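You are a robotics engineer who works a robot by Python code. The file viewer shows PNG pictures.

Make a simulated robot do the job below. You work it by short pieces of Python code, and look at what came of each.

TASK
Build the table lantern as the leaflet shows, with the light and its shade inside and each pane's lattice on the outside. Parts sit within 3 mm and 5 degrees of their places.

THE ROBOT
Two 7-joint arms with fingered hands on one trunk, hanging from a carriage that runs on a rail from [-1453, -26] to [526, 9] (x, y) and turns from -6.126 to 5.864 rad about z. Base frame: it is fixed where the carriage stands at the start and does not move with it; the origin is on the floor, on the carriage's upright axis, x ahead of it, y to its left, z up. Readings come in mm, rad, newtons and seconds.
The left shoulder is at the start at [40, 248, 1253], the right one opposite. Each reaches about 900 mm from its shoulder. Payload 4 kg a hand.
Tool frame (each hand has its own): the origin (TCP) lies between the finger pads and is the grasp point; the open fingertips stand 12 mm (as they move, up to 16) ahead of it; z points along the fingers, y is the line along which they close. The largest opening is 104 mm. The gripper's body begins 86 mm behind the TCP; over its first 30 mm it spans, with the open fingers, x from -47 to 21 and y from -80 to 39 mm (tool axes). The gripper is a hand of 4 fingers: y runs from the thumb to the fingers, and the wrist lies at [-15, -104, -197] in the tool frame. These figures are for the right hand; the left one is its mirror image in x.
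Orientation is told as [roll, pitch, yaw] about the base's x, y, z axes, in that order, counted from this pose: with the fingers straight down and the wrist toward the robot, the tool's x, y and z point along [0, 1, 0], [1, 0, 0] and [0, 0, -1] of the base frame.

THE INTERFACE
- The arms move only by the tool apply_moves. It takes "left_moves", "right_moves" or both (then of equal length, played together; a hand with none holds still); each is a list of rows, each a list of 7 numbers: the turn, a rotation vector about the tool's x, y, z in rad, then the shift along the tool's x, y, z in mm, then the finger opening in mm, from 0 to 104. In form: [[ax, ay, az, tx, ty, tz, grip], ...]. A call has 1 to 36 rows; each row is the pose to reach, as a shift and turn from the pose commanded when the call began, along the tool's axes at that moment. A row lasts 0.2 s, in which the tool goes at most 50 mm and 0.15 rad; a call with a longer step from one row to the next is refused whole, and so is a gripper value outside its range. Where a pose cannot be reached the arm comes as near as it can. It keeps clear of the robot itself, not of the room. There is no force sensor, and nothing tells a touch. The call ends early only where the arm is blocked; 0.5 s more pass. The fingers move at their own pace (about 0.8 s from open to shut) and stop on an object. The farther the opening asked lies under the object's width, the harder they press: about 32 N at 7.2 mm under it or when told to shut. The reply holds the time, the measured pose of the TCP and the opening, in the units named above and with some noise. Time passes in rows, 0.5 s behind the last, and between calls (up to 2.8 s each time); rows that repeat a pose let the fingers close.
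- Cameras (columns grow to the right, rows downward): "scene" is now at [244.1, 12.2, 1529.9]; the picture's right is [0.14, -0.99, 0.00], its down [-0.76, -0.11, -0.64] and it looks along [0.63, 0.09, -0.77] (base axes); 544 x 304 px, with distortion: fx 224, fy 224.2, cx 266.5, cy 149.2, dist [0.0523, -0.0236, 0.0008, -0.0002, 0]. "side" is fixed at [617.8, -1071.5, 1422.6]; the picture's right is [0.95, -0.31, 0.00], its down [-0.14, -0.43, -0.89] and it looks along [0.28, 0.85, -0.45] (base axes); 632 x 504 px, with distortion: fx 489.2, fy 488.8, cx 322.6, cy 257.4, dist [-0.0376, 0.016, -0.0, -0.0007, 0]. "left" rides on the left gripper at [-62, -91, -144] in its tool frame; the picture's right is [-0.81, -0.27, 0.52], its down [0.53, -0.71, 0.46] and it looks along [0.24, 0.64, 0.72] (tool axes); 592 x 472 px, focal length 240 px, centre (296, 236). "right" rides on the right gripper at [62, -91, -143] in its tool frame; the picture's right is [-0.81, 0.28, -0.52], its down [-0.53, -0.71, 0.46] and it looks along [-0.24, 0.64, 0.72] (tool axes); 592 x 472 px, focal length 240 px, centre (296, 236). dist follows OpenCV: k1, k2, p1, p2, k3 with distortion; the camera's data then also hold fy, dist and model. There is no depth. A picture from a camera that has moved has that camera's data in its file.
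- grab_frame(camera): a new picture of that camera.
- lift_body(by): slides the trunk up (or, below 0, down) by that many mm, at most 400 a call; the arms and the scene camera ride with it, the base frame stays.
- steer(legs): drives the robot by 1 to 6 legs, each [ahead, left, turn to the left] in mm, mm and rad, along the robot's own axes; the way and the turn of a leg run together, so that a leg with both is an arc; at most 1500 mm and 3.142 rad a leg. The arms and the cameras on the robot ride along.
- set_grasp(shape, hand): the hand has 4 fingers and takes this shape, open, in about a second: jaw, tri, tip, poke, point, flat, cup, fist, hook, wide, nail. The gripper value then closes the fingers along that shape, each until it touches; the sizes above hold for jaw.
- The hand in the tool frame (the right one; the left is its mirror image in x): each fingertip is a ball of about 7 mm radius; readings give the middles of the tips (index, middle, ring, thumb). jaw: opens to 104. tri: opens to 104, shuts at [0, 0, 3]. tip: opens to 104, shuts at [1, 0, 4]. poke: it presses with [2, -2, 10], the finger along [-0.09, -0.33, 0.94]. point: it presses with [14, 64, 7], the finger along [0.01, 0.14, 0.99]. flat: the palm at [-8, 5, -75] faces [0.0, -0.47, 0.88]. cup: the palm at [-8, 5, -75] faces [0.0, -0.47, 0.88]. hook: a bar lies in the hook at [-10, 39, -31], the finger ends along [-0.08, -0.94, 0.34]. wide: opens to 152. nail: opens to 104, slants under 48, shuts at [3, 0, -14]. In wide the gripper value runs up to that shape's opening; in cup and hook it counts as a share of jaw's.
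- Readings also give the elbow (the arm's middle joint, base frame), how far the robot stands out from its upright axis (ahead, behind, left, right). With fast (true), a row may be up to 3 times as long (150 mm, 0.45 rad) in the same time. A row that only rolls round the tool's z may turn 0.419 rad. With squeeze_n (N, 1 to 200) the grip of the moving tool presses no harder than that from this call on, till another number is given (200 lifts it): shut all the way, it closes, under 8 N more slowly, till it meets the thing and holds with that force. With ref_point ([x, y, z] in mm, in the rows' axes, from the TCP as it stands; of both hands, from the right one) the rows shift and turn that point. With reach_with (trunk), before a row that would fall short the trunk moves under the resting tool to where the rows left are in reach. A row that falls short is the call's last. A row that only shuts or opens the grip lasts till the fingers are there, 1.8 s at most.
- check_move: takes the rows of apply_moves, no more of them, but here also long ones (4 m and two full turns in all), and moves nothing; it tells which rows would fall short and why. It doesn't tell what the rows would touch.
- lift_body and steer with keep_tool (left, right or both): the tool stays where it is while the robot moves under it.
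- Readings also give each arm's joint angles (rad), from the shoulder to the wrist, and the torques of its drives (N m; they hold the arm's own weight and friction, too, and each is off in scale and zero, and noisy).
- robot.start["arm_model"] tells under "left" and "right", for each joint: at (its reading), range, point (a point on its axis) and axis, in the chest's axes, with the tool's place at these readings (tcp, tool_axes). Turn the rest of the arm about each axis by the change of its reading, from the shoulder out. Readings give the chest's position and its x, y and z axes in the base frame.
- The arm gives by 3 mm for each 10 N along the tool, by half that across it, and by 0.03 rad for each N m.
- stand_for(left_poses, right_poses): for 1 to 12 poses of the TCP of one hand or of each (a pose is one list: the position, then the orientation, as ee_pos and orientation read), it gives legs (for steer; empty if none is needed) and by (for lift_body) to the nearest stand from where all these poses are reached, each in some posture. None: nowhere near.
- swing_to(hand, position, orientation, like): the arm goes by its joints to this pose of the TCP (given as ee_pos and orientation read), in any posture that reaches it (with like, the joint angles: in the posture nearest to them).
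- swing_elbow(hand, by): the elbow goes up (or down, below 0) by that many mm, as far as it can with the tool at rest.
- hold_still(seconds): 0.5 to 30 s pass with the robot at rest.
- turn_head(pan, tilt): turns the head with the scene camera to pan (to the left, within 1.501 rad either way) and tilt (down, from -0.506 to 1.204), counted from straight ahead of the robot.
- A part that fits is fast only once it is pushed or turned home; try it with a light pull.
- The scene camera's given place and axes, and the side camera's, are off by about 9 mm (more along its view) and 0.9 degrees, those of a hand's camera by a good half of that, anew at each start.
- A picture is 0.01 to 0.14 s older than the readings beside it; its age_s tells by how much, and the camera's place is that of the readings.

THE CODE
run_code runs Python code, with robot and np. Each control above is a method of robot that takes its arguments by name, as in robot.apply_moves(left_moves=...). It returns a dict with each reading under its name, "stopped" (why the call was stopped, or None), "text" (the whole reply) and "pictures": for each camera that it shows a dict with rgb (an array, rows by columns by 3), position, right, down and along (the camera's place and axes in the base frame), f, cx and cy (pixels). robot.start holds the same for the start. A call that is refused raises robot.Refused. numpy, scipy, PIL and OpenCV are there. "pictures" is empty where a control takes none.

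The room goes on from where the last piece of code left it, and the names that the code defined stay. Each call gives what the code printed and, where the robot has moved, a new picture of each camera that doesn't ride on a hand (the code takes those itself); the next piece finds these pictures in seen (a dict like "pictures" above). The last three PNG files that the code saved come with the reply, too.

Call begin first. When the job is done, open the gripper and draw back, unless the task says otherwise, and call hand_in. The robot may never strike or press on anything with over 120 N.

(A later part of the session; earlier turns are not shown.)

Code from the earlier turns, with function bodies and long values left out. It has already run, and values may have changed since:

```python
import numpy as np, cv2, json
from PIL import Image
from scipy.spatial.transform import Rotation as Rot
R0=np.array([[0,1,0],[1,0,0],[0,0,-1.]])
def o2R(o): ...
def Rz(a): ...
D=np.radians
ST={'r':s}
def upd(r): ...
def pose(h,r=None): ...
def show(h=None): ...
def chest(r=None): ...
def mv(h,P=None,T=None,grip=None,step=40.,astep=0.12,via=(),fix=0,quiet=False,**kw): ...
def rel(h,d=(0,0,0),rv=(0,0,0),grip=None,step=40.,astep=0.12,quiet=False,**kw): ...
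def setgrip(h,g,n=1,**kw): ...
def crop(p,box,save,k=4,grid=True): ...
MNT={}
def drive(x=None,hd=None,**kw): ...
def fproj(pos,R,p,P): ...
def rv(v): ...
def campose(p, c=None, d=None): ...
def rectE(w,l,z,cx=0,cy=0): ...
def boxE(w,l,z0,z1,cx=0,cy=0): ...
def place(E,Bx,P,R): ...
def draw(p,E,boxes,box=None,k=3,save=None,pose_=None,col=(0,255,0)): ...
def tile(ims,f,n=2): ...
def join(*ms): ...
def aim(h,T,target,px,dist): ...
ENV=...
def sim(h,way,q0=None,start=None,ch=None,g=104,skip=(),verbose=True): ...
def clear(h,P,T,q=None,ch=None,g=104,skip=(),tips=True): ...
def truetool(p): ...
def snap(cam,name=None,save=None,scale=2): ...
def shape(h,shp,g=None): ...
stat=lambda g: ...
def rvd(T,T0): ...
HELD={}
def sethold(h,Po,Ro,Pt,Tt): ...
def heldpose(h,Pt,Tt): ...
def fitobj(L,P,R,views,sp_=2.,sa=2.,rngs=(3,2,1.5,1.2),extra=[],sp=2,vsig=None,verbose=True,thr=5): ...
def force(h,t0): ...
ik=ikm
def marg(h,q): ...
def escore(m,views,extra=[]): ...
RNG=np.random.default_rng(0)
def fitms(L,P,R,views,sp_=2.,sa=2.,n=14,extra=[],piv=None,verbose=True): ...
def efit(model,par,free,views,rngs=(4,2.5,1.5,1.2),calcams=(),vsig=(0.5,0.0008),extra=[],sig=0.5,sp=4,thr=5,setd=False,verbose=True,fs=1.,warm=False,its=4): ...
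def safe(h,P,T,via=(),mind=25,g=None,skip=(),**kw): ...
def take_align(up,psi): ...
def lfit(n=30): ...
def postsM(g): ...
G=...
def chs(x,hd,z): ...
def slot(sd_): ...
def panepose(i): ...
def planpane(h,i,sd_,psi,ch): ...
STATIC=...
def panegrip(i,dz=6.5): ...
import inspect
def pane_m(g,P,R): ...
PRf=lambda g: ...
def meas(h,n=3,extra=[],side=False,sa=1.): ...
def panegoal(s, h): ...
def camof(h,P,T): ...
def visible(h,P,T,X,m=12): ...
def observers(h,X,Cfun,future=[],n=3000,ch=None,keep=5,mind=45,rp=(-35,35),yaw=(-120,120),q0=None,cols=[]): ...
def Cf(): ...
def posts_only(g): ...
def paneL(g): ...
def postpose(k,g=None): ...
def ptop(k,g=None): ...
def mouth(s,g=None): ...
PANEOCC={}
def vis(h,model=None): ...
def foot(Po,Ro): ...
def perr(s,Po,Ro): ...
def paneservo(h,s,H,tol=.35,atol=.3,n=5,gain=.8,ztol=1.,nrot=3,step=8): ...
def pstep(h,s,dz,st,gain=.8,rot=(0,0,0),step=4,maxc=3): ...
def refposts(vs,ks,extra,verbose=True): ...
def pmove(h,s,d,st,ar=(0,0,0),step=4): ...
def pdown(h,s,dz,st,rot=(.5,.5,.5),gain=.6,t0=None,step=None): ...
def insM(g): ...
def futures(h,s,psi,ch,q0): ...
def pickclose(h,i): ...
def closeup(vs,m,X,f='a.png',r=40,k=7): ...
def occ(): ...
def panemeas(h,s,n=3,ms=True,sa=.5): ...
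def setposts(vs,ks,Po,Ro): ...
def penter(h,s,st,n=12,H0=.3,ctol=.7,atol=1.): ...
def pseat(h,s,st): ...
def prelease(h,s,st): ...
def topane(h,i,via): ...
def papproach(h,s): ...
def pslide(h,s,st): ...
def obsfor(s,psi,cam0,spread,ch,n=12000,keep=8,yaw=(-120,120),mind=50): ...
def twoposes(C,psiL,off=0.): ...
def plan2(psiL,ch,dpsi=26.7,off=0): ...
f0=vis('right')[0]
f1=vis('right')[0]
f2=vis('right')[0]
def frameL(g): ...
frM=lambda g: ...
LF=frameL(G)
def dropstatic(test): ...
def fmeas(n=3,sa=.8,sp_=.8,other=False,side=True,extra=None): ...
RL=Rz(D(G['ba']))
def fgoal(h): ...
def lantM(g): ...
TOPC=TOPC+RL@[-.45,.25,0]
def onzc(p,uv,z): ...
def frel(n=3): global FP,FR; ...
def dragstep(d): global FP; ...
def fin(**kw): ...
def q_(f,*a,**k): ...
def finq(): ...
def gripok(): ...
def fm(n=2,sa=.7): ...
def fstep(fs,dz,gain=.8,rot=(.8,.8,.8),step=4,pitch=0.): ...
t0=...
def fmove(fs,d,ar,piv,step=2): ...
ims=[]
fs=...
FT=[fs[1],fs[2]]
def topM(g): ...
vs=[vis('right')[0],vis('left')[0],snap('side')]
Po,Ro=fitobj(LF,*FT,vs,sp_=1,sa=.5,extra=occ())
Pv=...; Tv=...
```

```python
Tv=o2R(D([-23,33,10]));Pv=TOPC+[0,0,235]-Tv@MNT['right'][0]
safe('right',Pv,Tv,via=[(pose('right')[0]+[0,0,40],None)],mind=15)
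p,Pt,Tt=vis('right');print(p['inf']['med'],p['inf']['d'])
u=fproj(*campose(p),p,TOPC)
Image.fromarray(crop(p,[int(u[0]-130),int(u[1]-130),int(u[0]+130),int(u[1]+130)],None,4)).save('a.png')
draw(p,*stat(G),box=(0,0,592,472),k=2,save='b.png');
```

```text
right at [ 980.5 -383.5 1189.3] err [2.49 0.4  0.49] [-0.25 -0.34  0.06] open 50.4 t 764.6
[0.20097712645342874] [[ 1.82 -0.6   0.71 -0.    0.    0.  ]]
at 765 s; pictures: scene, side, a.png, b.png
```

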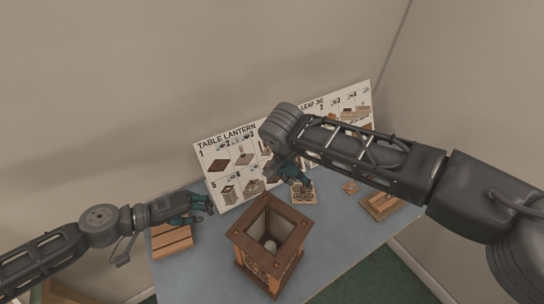

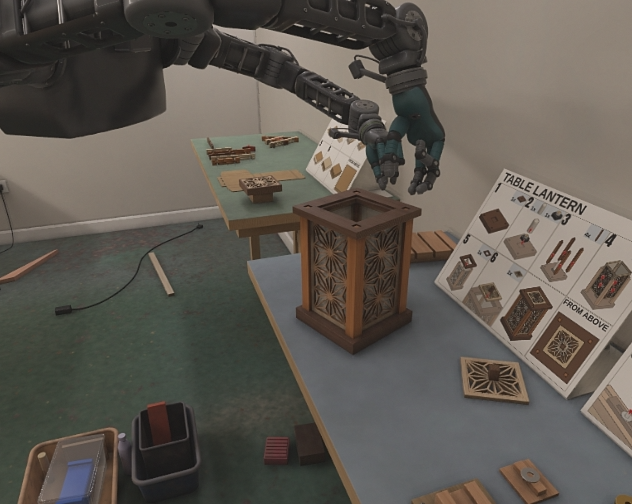

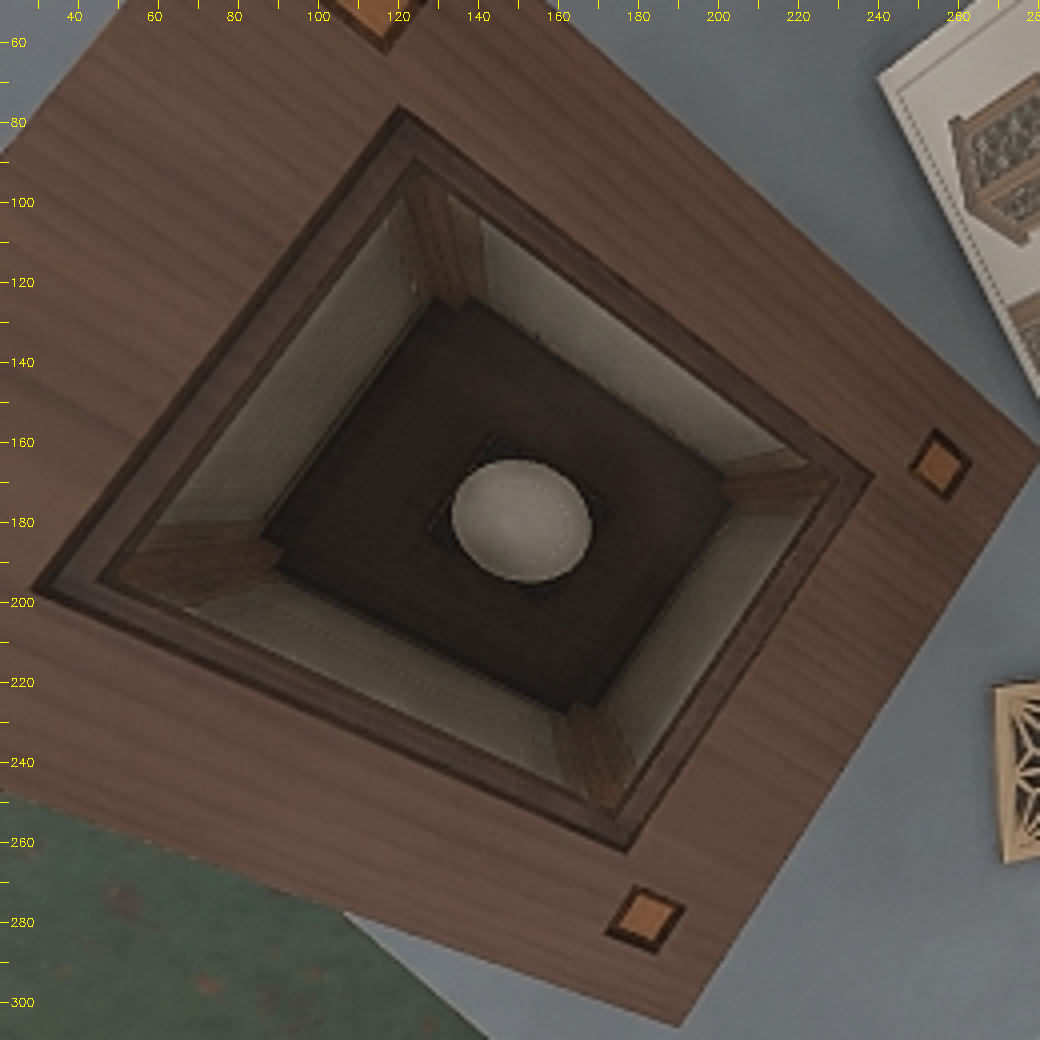

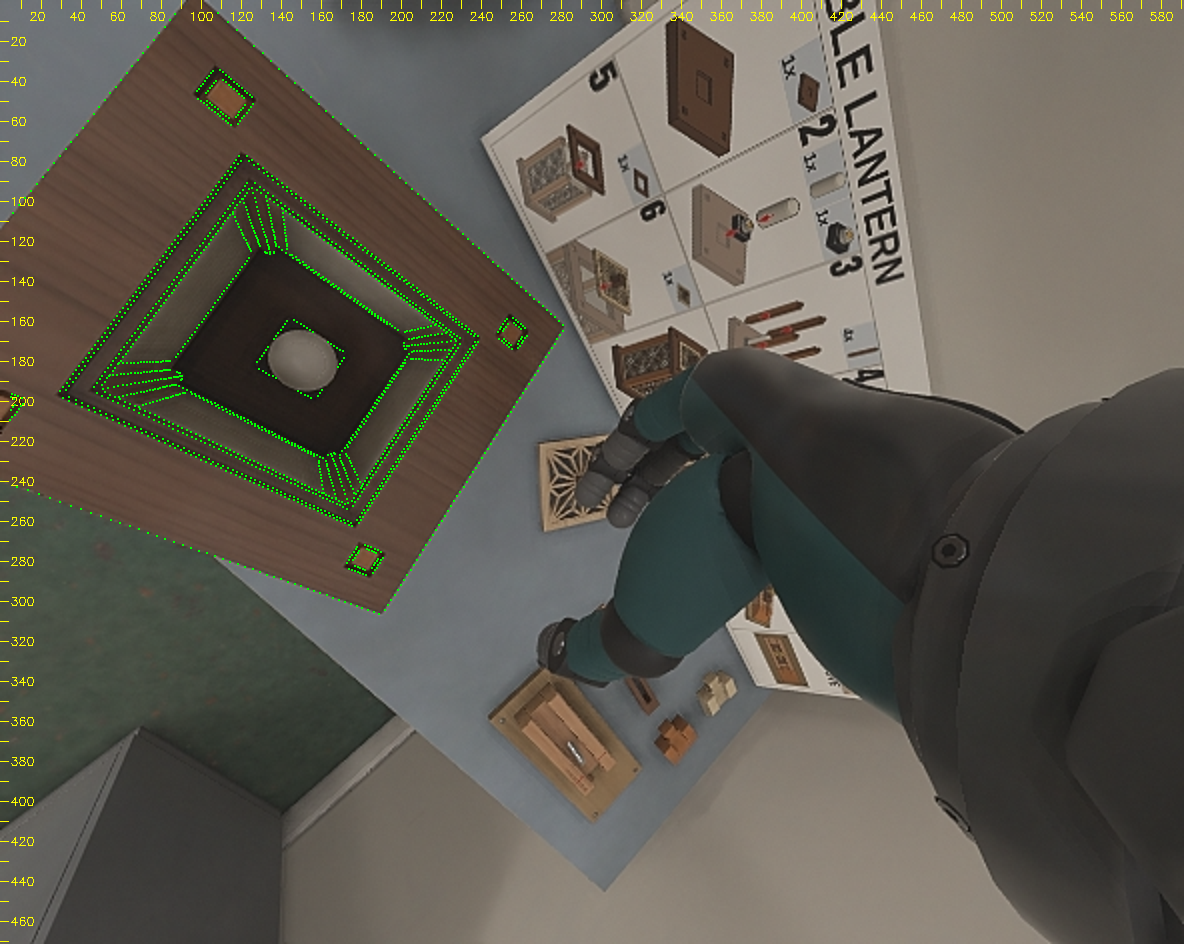

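```python
Cn=np.array([onzc(f2,c,866) for c in [(272.5,128.5),(311,122),(349,167),(316,183.5)]]);print(Cn,np.linalg.norm(Cn-np.roll(Cn,1,0),axis=1))
c0=Cn.mean(0);d=Cn[1]-Cn[0]+Cn[2]-Cn[3];a0=np.degrees(np.arctan2(d[1],d[0]));print(c0,a0)
Tl=o2R(D([0,0,a0]));
safe('right',c0+[-70,-60,110],Tl,via=[([1000,-480,1180],o2R(D([-10,15,0])))],mind=25)
k1=vis('right')[0];print(k1['inf']['med'],k1['inf']['d'])
u=fproj(*campose(k1),k1,c0)
Image.fromarray(crop(k1,[int(u[0]-80),int(u[1]-80),int(u[0]+80),int(u[1]+80)],None,7)).save('a.png')
```

```text
[[1085.66 -459.69  866.  ]
 [1172.97 -507.56  866.  ]
 [1125.63 -596.66  866.  ]
 [1034.75 -546.59  866.  ]] [100.71  99.57 100.9  103.76]
[1104.75 -527.63  866.  ] -28.792404085492482
right at [1036.8 -584.2  976.8] err [-2.05 -3.43 -0.8 ] [ 0.24  0.2  -0.14] open 50.4 t 767.4
[0] [[0. 0. 0. 0. 0. 0.]]
at 767 s; pictures: scene, side, a.png
```

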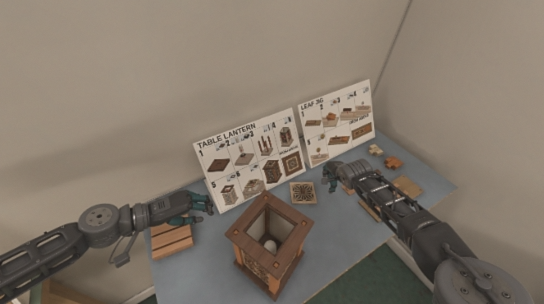

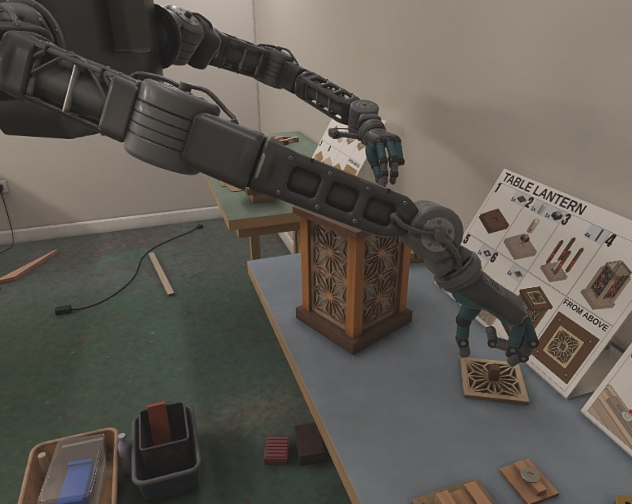

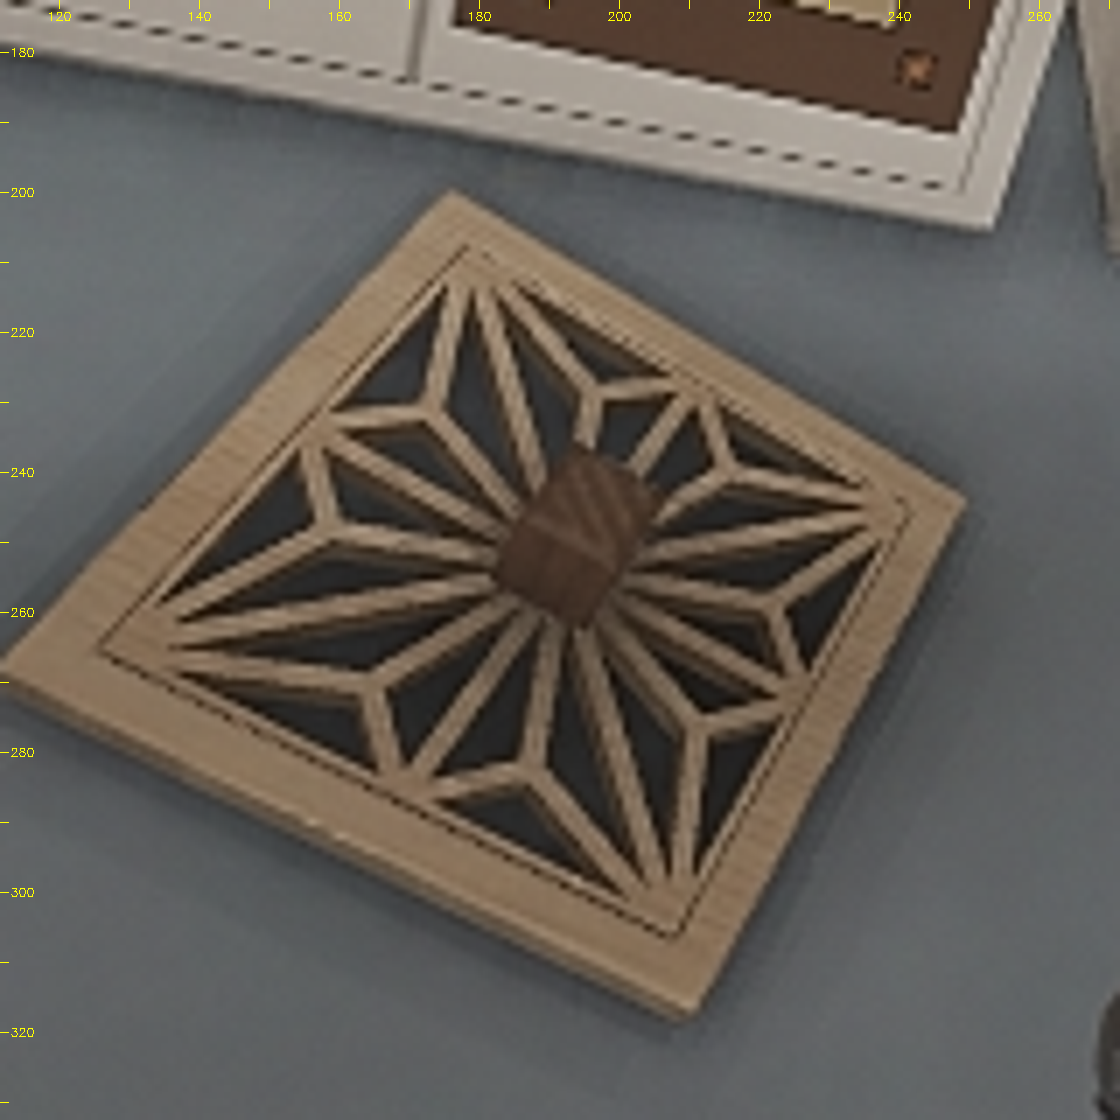

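```python
G.update(dw=103.,dt=5.,kw=16.,kh=18.,dx=float(c0[0]),dy=float(c0[1]),da=float(a0),dz=866.)
def lidL(g):
    E=boxE(g['dw'],g['dw'],-g['dt'],0)+boxE(g['kw'],g['kw'],0,g['kh'])[4:]
    return E,[((0,0,-g['dt']/2),(g['dw']/2,g['dw']/2,g['dt']/2)),((0,0,g['kh']/2),(g['kw']/2,g['kw']/2,g['kh']/2))]
lidM=lambda g:place(*lidL(g),[g['dx'],g['dy'],g['dz']],Rz(D(g['da'])))
ps=snap('side');ps_old=None
kt=np.array([onzc(k1,c,884) for c in[(194.5,236),(207,243.5),(198.5,252.5),(186.5,246)]]);print(kt,kt.mean(0),np.linalg.norm(kt-np.roll(kt,1,0),axis=1))
g,inf=efit(lidM,dict(G),dict(dx=3,dy=3,da=2,dz=1,dw=3,dt=2,kw=3,kh=5),[k1,f0,f1,f2,ps],rngs=(4,3,2,1.5,1.2),sp=2,thr=4,vsig=(1.,.002))
tile([draw(v,*lidM(g),k=None) for v in [k1,f2]],'a.png',2)
```

```text
[[1117.12 -525.93  884.  ]
 [1109.6  -539.13  884.  ]
 [1097.86 -530.62  884.  ]
 [1104.15 -518.55  884.  ]] [1107.18 -528.56  884.  ] [14.92 15.2  14.5  13.61]
dx=1104.89(0.95) dy=-527.95(0.60) da=-28.33(0.12) dz=866.56(0.70) dw=102.97(0.31) dt=0.02(0.17) kw=15.92(0.25) kh=23.16(0.30)
n [413 155 168 183 170] med [0.06 0.04 0.07 0.06 0.09]
at 767 s; pictures: a.png
```

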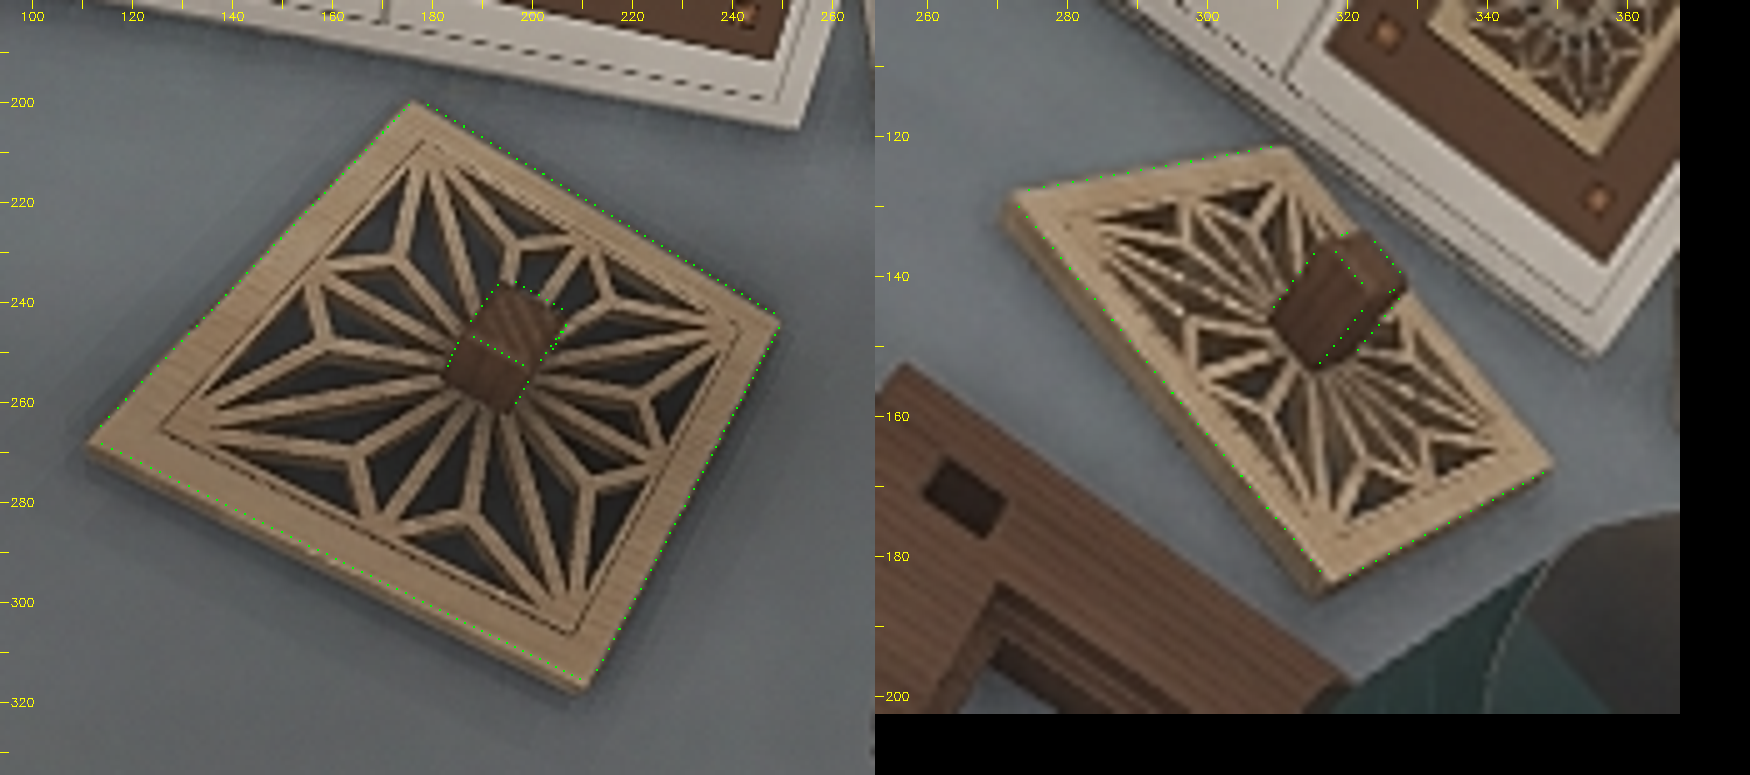

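```python
for k in['dx','dy','da','dz','dw','kw','kh']: G[k]=float(g[k])
G['dt']=5.8
def lidL(g):
    E=rectE(g['dw'],g['dw'],0)+boxE(g['kw'],g['kw'],0,g['kh'])[4:]
    return E,[((0,0,-g['dt']/2),(g['dw']/2,g['dw']/2,g['dt']/2)),((0,0,g['kh']/2),(g['kw']/2,g['kw']/2,g['kh']/2))]
LD=lidL(G);DP,DR=np.array([G['dx'],G['dy'],G['dz']]),Rz(D(G['da']))
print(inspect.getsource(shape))
shape('right','tip',34);print(ST['r']['right_fingertips'],ST['r']['right_opening'])
Tl=DR@R0
safe('right',DP+[0,0,55],Tl,mind=15,skip=('table',))
def drel(n=3,side=True):
    global DP,DR
    p=snap('right');Pt,Tt=truetool(p)
    Po,Ro=fitms(LD,DP,DR,[p],sp_=1.,sa=.4,n=n,verbose=False);sethold('right',Po,Ro,Pt,Tt)
    a,b=HELD['right'];tips=np.array(ST['r']['right_fingertips'])[[0,3]];tl=(tips-a)@b
    print('lid',Po,np.degrees(Rot.from_matrix(Ro).as_euler('xyz')),'| TCP in lid',(-a@b).round(1),'rot',np.degrees(rvd(b,R0.T)).round(1),'| tips',tl.round(1).tolist(),'sc %.1f'%escore(place(*LD,Po,Ro),[p])[0])
    return p,-a@b,Po,Ro
p,tc,Po,Ro=drel()
draw(p,*place(*LD,Po,Ro),box=(150,150,420,420),k=4,save='a.png');
```

```text
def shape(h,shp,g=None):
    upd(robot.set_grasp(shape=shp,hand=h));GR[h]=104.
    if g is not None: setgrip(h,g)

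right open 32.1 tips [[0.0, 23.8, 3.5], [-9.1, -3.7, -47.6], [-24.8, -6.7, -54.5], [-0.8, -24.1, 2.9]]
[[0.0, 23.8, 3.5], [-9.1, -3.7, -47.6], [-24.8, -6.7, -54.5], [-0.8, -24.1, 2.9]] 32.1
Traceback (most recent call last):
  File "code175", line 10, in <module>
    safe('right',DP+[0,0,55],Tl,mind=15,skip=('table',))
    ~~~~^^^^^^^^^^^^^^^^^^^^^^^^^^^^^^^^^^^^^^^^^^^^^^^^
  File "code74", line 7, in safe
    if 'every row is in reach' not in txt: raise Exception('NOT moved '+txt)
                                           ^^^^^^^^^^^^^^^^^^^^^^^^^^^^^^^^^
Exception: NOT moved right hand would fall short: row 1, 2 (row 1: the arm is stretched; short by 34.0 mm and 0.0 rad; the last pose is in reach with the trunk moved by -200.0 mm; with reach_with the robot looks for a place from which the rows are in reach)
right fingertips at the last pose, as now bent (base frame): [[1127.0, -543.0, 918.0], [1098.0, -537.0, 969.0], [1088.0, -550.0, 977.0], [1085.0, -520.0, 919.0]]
at 770 s; pictures: scene, side
```

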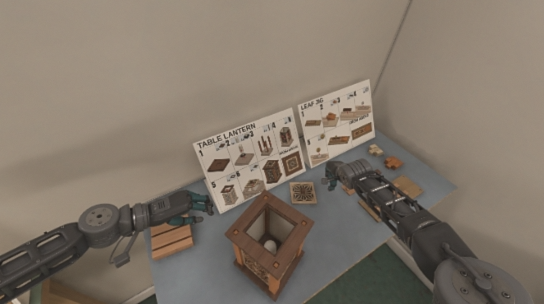

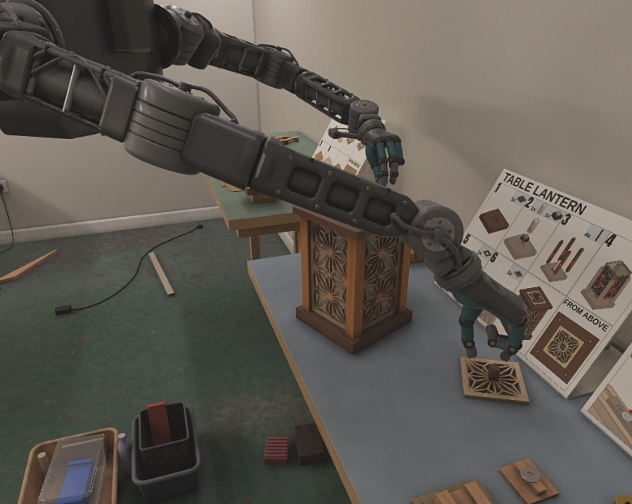

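```python
LT=FT[0].copy();Tp=o2R(D([0,0,23.3]));Pk=DP+[0,0,16];Pp_=LT+[0,0,17]
for hd in(-.45,-.3,-.15):
    for z in(1300,1350,1400):
        ch=chs(504,hd,z);q,e=ik('right',Pk,Tl,None,ch);o=[round(e),marg('right',q),clear('right',Pk,Tl,q,ch,34,('table',))];s_=(Pk,Tl)
        for k in[(Pk+[0,0,290],Tl),(Pp_+[0,0,45],Tp),(Pp_,Tp)]:
            e,w,q=sim('right',[k],q0=q,start=s_,ch=ch,g=20,skip=('table','top'),verbose=False);s_=k;o+=[round(e),marg('right',q)]
        ql,el=ik('left',*pose('left'),None,ch)
        print(hd,z,o,'left',round(el),marg('left',ql))
```

```text
-0.45 1300 [0, (0.51, 4), (27.4, 'top', 'fore0.6'), 0, (0.7, 3), 0, (0.6, 4), 0, (0.58, 4)] left 0 (0.49, 5)
-0.45 1350 [6, (0.15, 4), (6.9, 'top', 'fore0.6'), 0, (0.7, 3), 0, (0.58, 4), 0, (0.58, 4)] left 0 (0.49, 5)
-0.45 1400 [26, (0.15, 4), (16.6, 'top', 'fore0.6'), 3, (0.8, 3), 0, (0.58, 4), 0, (0.6, 4)] left 0 (0.48, 5)
-0.3 1300 [0, (0.6, 3), (51.5, 'top', 'fore0.6'), 0, (0.73, 3), 0, (0.46, 4), 0, (0.44, 4)] left 0 (0.49, 5)
-0.3 1350 [0, (0.58, 3), (44.3, 'top', 'fore0.6'), 0, (0.67, 3), 0, (0.44, 4), 0, (0.44, 4)] left 0 (0.49, 5)
-0.3 1400 [0, (0.38, 4), (27.6, 'top', 'fore0.6'), 0, (0.62, 3), 0, (0.44, 4), 0, (0.46, 4)] left 0 (0.49, 5)
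-0.15 1300 [0, (0.68, 3), (57.9, 'leaf', 'hand0'), 0, (0.84, 3), 0, (0.33, 4), 0, (0.31, 4)] left 0 (0.49, 5)
-0.15 1350 [0, (0.69, 3), (57.9, 'leaf', 'hand0'), 0, (0.82, 3), 0, (0.31, 4), 0, (0.31, 4)] left 0 (0.49, 5)
-0.15 1400 [0, (0.64, 3), (54.0, 'top', 'fore0.6'), 0, (0.75, 3), 0, (0.31, 4), 0, (0.33, 4)] left 0 (0.49, 5)
at 770 s; pictures: none, as the robot has not moved
```

```python
safe('right',[1000,-600,1060],Tl,mind=25)
Pl_,Tl_=pose('left');safe('left',Pl_+[0,40,20],Tl_,mind=25)
ok=True
for hd in(-.5,-.35,-.2):
    ch=chs(504,hd,chest()[0][2])
    for h in('left','right'):
        q,e=ik(h,*pose(h),None,ch);w=clear(h,*pose(h),q,ch,34);print(hd,h,round(e),marg(h,q),w);ok&=(w[0]>50 and e<1)
if ok:
    drive(hd=-.2,keep_tool='both');upd(robot.lift_body(by=1350-chest()[0][2],keep_tool='both'));show()
    for h in('left','right'): print(clear(h,*pose(h),ST['r'][h+'_joint angles'],None,34))
```

```text
right at [1000.8 -602.3 1059. ] err [-0.8  2.3  1. ] [-0.23  0.06 -0.2 ] open 33.3 t 771.2
left at [1069.3  -98.1 1125.3] err [-1.9  2.8  0.2] [ 0.11 -0.1   0.07] open 19.1 t 772.1
-0.5 left 0 (0.48, 5) (72.4, 'rack', 'hand3')
-0.5 right 0 (0.59, 3) (132.3, 'top', 'hand10')
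-0.35 left 0 (0.49, 5) (72.4, 'rack', 'hand3')
-0.35 right 0 (0.57, 3) (132.3, 'top', 'hand10')
-0.2 left 0 (0.49, 5) (72.4, 'rack', 'hand3')
-0.2 right 0 (0.6, 3) (132.3, 'top', 'hand10')
[505.9, 7.6, -0.192]
left [1069.8, -93.4, 1125.9] [ -1.72 -35.41 -91.1 ] open 19.1 q [1.117, 0.684, -1.265, 1.501, 2.337, -0.703, -1.197] elb [868.5, 378.7, 1241.0]
right [1006.1, -598.5, 1059.9] [ -0.11  -0.17 -27.85] open 33.4 q [1.73, 1.239, -2.025, 1.539, 1.143, -0.768, 0.841] elb [568.3, -560.9, 1356.8]
t 777.5 robot [505.9, 7.6, -0.192] chest [504.8, 9.0, 1351.4]
(71.5, 'rack', 'hand3')
(129.1, 'top', 'hand10')
at 778 s; pictures: scene, side
```

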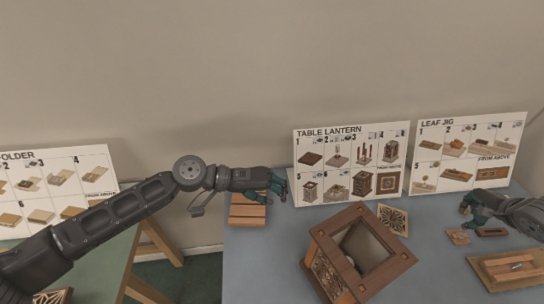

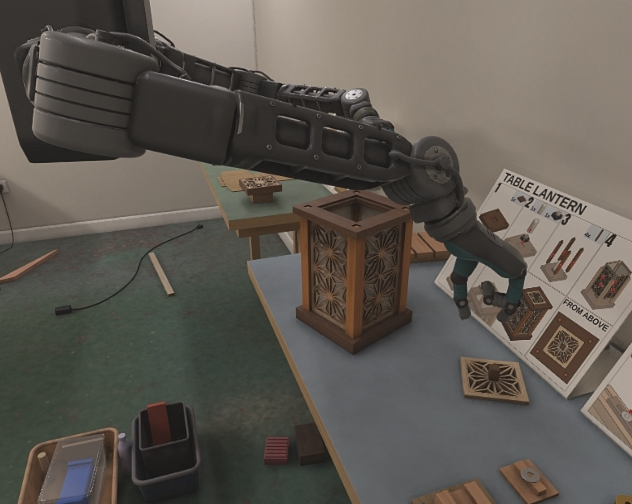

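```python
safe('right',DP+[0,0,55],Tl,via=[(DP+[-15,-10,110],None)],mind=30,skip=('table',))
print(clear('right',*pose('right'),ST['r']['right_joint angles'],None,34,('table',)))
def drel(n=3):
    p=snap('right');Pt,Tt=truetool(p)
    Po,Ro=fitms(LD,DP,DR,[p],sp_=[1.5,1.5,.5],sa=[.15,.15,.5],n=n,verbose=False);sethold('right',Po,Ro,Pt,Tt)
    a,b=HELD['right'];tips=np.array(ST['r']['right_fingertips'])[[0,3]];tl=(tips-a)@b
    print('lid',Po,np.degrees(Rot.from_matrix(Ro).as_euler('xyz')),'| TCP in lid',(-a@b).round(1),'rot',np.degrees(rvd(b,R0.T)).round(1),'| tips',tl.round(1).tolist(),'sc %.1f'%escore(place(*LD,Po,Ro),[p])[0])
    return p,-a@b,Po,Ro
p,tc,Po,Ro=drel(6)
draw(p,*place(*LD,Po,Ro),box=(150,150,420,420),k=4,save='a.png');
```

```text
right at [1104.1 -528.   921.8] err [ 0.79  0.05 -0.24] [ 0.12 -0.13 -0.09] open 33.4 t 779.9
(74.1, 'top', 'fore0.8')
lid [1104.12 -528.14  866.83] [ -0.03  -0.09 -28.42] | TCP in lid [ 0.9 -0.1 55. ] rot [-0.2  0.1  0.2] | tips [[24.6, -0.1, 51.4], [-24.4, 0.2, 52.3]] sc 27.3
at 780 s; pictures: scene, side, a.png
```

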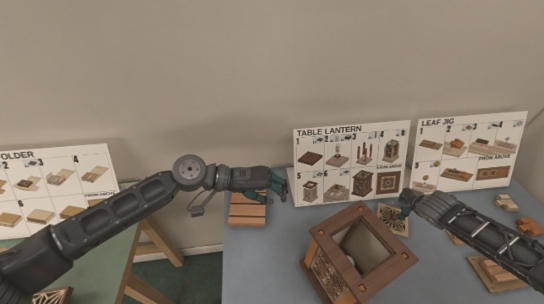

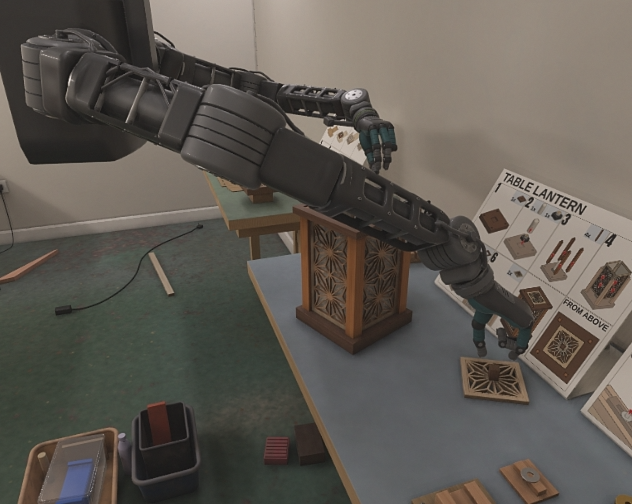

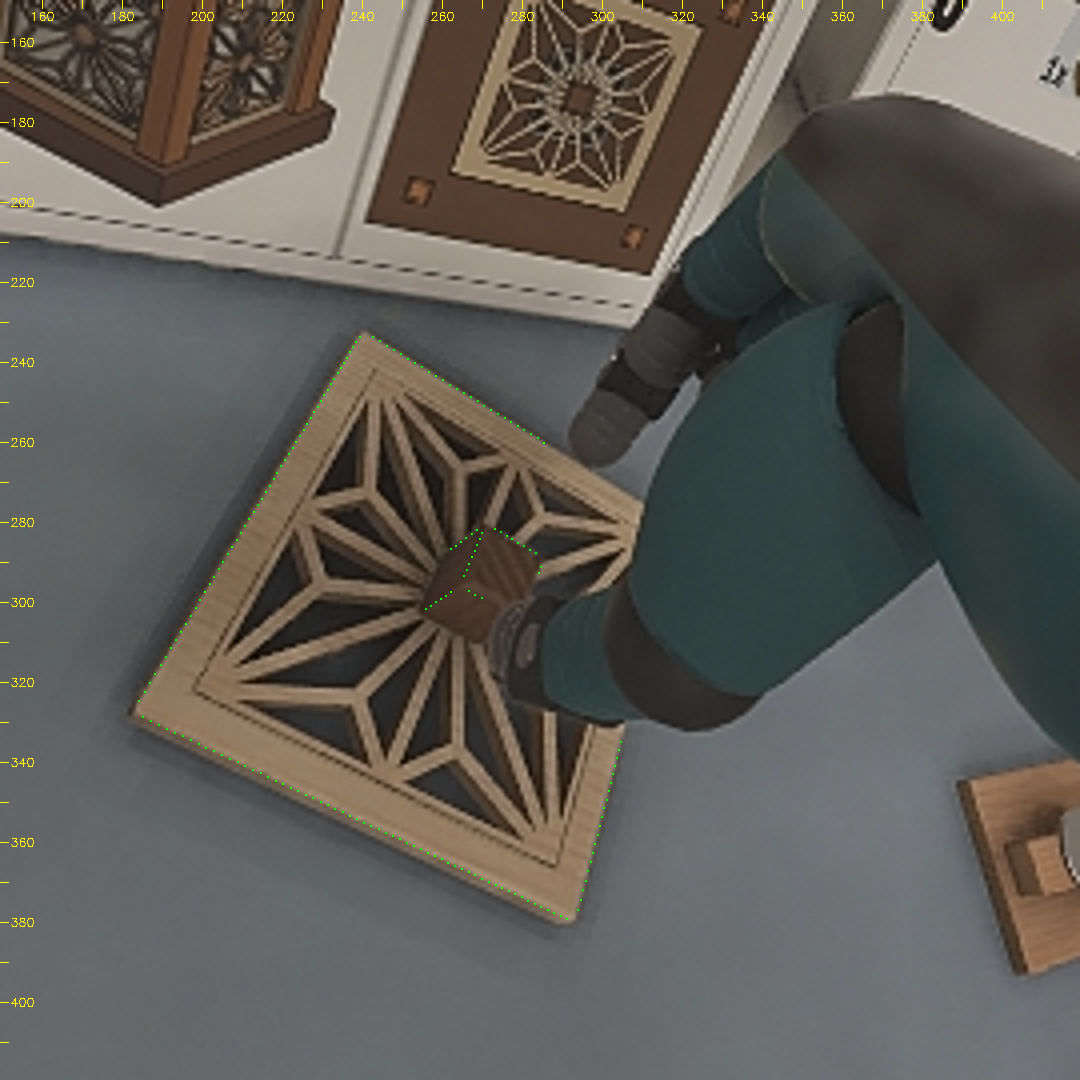

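```python
rel('right',Ro@(np.array([0,0,26])-tc),step=8,quiet=True);p,tc,Po,Ro=drel()
rel('right',Ro@(np.array([0,0,15.3])-tc),step=4,quiet=True);p,tc,Po,Ro=drel()
for k in range(2):
    e=np.array([0,0,15.3])-tc
    if abs(e[1])<.6 and abs(e[2])<1.2 and abs(e[0])<1.5: break
    rel('right',Ro@e*.8,step=3,quiet=True);p,tc,Po,Ro=drel()
print(clear('right',*pose('right'),ST['r']['right_joint angles'],None,34,('table',)))
setgrip('right',22);setgrip('right',0,n=2,squeeze_n=10);p,tc,Po,Ro=drel()
draw(p,*place(*LD,Po,Ro),box=(180,170,380,370),k=5,save='a.png');
```

```text
lid [1104.79 -528.54  867.61] [  0.01  -0.08 -28.42] | TCP in lid [-0.1  1.6 25.7] rot [-0.2  0.1  0.2] | tips [[23.7, 1.7, 22.1], [-25.3, 1.9, 23.0]] sc 26.5
lid [1104.21 -529.11  867.03] [ -0.02  -0.09 -28.38] | TCP in lid [-0.1  0.9 15.1] rot [-0.3  0.1  0.1] | tips [[23.7, 1.0, 11.5], [-25.3, 1.3, 12.4]] sc 27.1
lid [1102.85 -529.08  867.24] [ -0.12  -0.24 -28.36] | TCP in lid [-0.3  0.8 14.9] rot [-0.4  0.   0.1] | tips [[23.4, 0.9, 11.2], [-25.6, 1.2, 12.3]] sc 27.0
lid [1104.47 -529.23  867.05] [ -0.02  -0.18 -28.37] | TCP in lid [-0.3 -0.4 14.8] rot [-0.3  0.1  0.1] | tips [[23.5, -0.4, 11.2], [-25.5, -0.1, 12.2]] sc 27.2
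(58.4, 'leaf', 'hand0')
right open 22.6 tips [[0.7, 18.0, 4.1], [-9.1, -3.7, -47.6], [-24.8, -6.7, -54.5], [0.3, -18.6, 2.9]]
right open 13.6 tips [[1.3, 11.8, 4.0], [-9.4, -3.0, -50.8], [-25.4, -6.7, -58.5], [-0.4, -13.9, 2.0]]
lid [1103.41 -528.19  867.71] [ -0.16  -0.1  -26.73] | TCP in lid [ 1.2 -1.  14.1] rot [-0.2 -0.  -1.5] | tips [[13.0, -0.0, 10.1], [-12.8, -1.0, 12.2]] sc 29.3
at 785 s; pictures: scene, side, a.png
```

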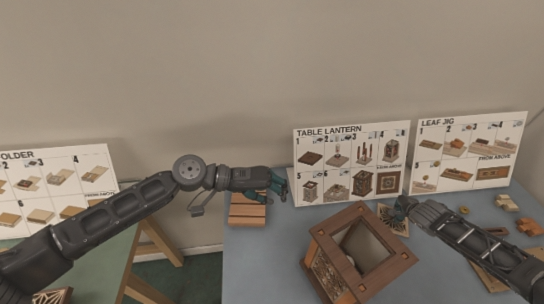

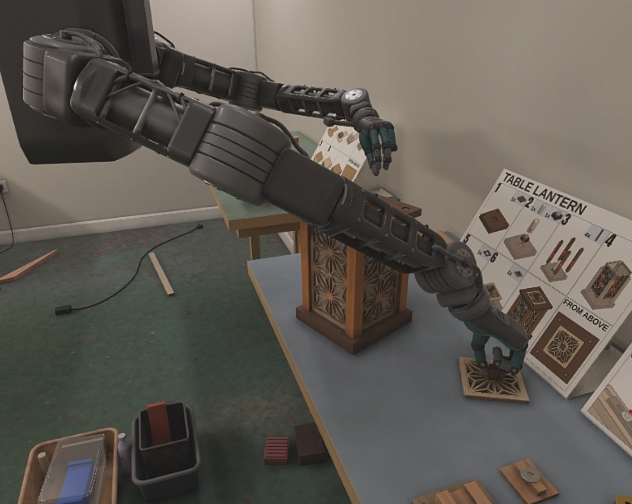

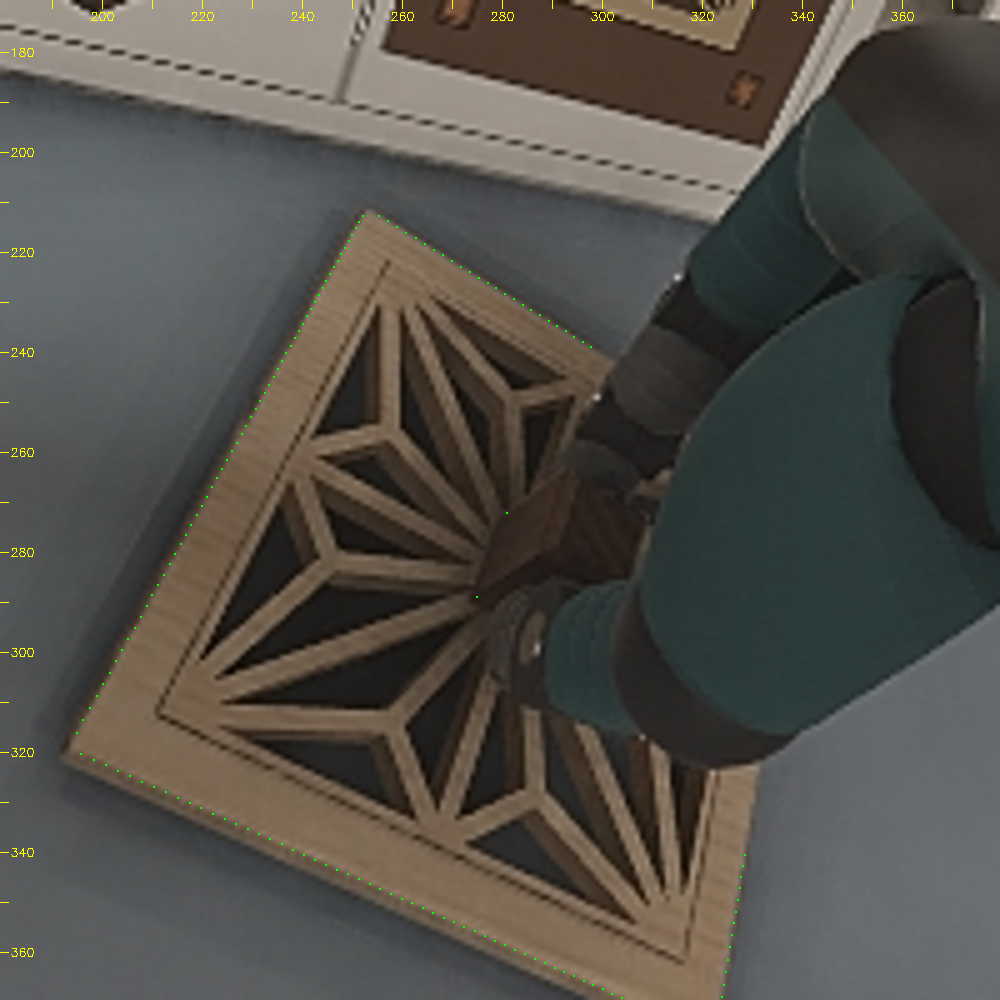

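```python
def dh(n=3,sa=1.):
    p=snap('right');Pt,Tt=truetool(p)
    Po,Ro=fitms(LD,*heldpose('right',Pt,Tt),[p],sp_=.5,sa=sa,n=n,piv=Pt,verbose=False);sethold('right',Po,Ro,Pt,Tt);a,b=HELD['right']
    print(ST['r']['time_s'],'lid z %.1f'%Po[2],'inhand',a,np.degrees(rvd(b,R0.T)),'open',ST['r']['right_opening'],'sc %.1f'%escore(place(*LD,Po,Ro),[p])[0]);return p,Po,Ro
rel('right',[0,0,12],step=4,quiet=True);p,Po,Ro=dh(6,1.5)
Pc,Tc=pose('right')
for k in range(3):
    mv('right',Pc,Tc,via=[(Pc+[0,0,15],None),(Pc+[0,0,2],None),(Pc+[-15,-15,15],None),(Pc+[0,0,4],None)],step=20,quiet=True);p,Po,Ro=dh()
    upd(robot.hold_still(seconds=1.5));p,Po,Ro=dh()
draw(p,*place(*LD,Po,Ro),box=(180,170,380,400),k=5,save='a.png');
```

```text
786.3 lid z 880.7 inhand [ 1.6  -2.78 13.08] [-1.43 -0.93 -0.75] open 12.7 sc 29.2
788.2 lid z 883.1 inhand [ 1.64 -2.81 12.97] [-1.35 -0.87 -0.74] open 12.7 sc 29.4
789.7 lid z 883.4 inhand [ 1.69 -2.96 12.64] [-1.   -0.38 -0.83] open 12.7 sc 29.3
791.6 lid z 879.1 inhand [ 1.64 -2.98 12.63] [-0.91 -0.32 -0.81] open 12.7 sc 29.6
793.1 lid z 879.1 inhand [ 1.63 -3.02 12.57] [-0.8  -0.08 -0.87] open 12.7 sc 29.5
794.7 lid z 881.6 inhand [ 2.36 -3.04 12.46] [0.77 0.49 3.1 ] open 13.4 sc 29.4
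796.2 lid z 881.2 inhand [ 1.83 -2.98 12.89] [ 1.49 -0.47  1.92] open 11.9 sc 29.4
at 796 s; pictures: scene, side, a.png
```

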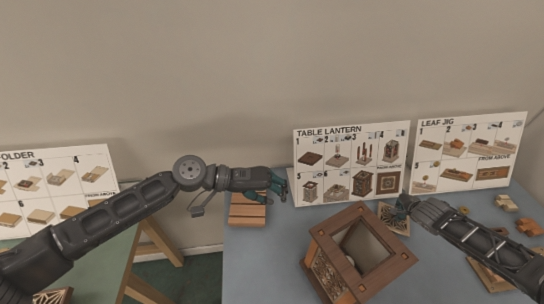

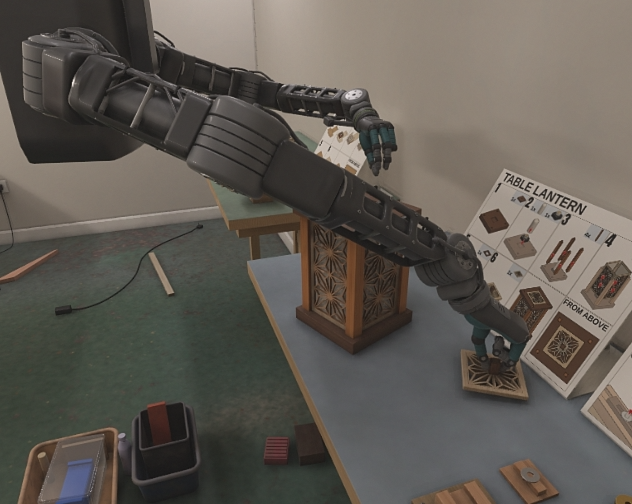

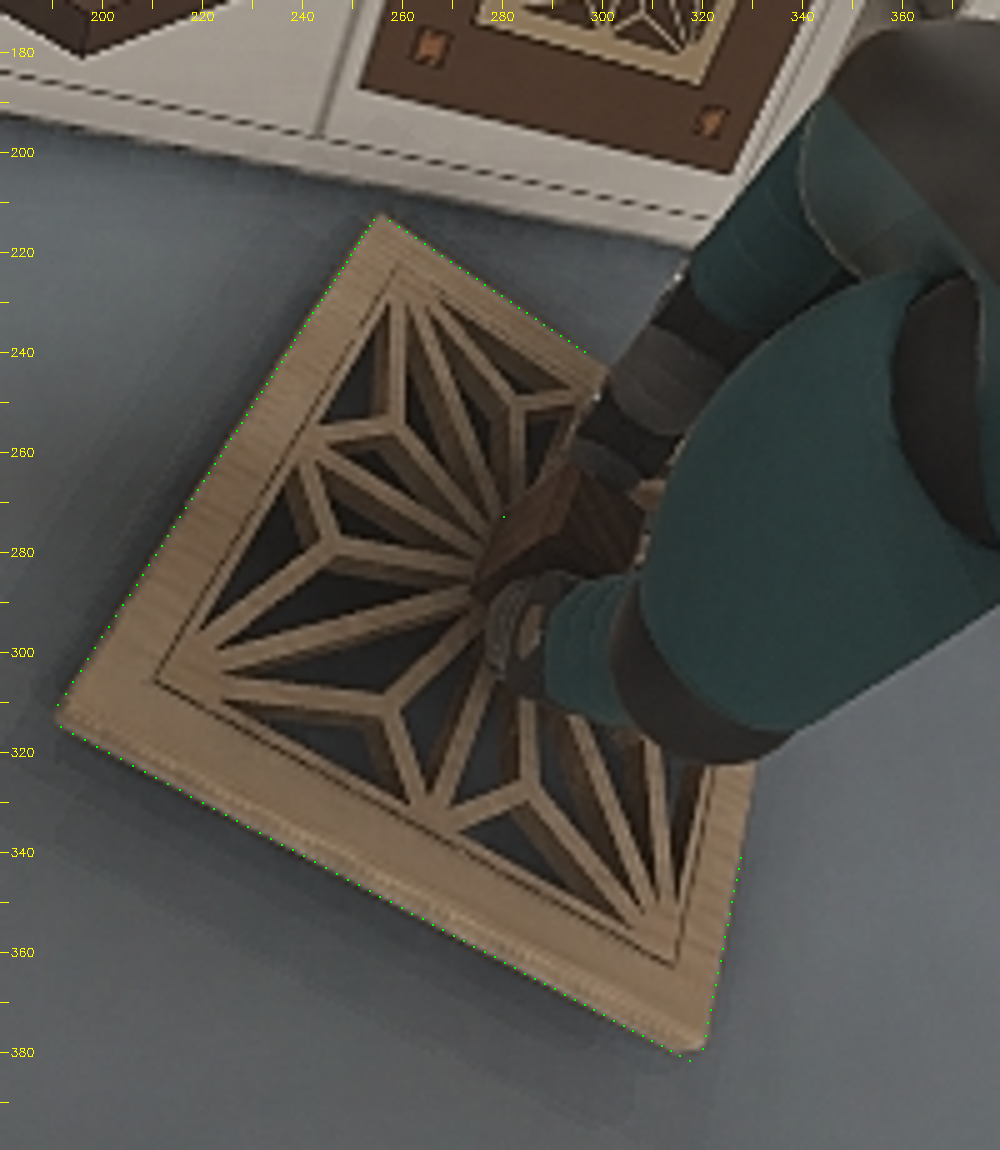

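```python
def lidL(g):
    E=boxE(g['dw'],g['dw'],-g['dt'],0)+boxE(g['kw'],g['kw'],0,g['kh'])[4:]
    return E,[((0,0,-g['dt']/2),(g['dw']/2,g['dw']/2,g['dt']/2)),((0,0,g['kh']/2),(g['kw']/2,g['kw']/2,g['kh']/2))]
G['dt']=6.
g,inf=efit(lidM,dict(G),dict(dx=1,dy=1,da=.5,dz=.5,dw=.7,dt=.5),[k1,f1,f2],rngs=(1.2,1.,1.),sp=2,thr=3,vsig=(1.,.002))
G['dt']=float(g['dt']);G['dw']=float(g['dw']);LD=lidL(G)
HELD['right']=(np.array([1,-1.3,14.2]),HELD['right'][1]);p,Po,Ro=dh(10,1.5)
draw(p,*place(*LD,Po,Ro),box=(180,170,380,400),k=5,save='a.png');
ch=chest();Pg_=LT+[0,0,50];q1,_=ik('right',Pg_,Tp,None,ch);q2,_=ik('right',Pg_-[0,0,35],Tp,q1,ch)
X=[LT+RL@[a*90,b*90,z] for a in(-1,1) for b in(-1,1) for z in(-100,40)]
ol=observers('left',X,lambda:np.array([960,-50,1270])+RNG.uniform(-1,1,3)*[100,40,30],[(Pg_,Tp,q1),(Pg_-[0,0,35],Tp,q2)],n=9000,keep=6,rp=(-40,40),mind=50,cols=[(LT+[0,0,30],RL,np.array([70,70,40.]))],yaw=(-150,-30))
```

```text
dx=1104.76(0.72) dy=-528.03(0.58) da=-28.29(0.15) dz=866.65(0.44) dw=102.91(0.30) dt=5.58(0.23)
n [279 199 186] med [0.13 0.09 0.11]
796.2 lid z 879.6 inhand [ 1.81 -1.28 14.55] [-0.   -3.22  1.72] open 11.9 sc 24.3
0 P [1047. -104. 1137.] o [ -3.  -0. -76.] cam [ 972.  -28. 1283.] (64.3, 'top', 'hand0') 76 (0.91, 4)
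1 P [ 994.  -71. 1152.] o [  5.   3. -75.] cam [ 901.  -11. 1294.] (73.6, 'top', 'hand0') 62 (0.6, 4)
2 P [1080. -138. 1146.] o [  -2.   -9. -100.] cam [1043.  -18. 1275.] (76.7, 'top', 'hand0') 83 (0.76, 5)
3 P [1082. -129. 1122.] o [-10.   2. -97.] cam [1055.  -38. 1276.] (75.6, 'top', 'hand0') 86 (0.66, 2)
4 P [1078. -150. 1138.] o [  -7.    6. -101.] cam [1049.  -67. 1296.] (66.7, 'top', 'hand0') 68 (0.56, 2)
5 P [1066. -123. 1106.] o [-17.   0. -79.] cam [1032.  -37. 1262.] (66.2, 'top', 'hand0') 81 (0.79, 2)
106 candidates
at 796 s; pictures: a.png
```

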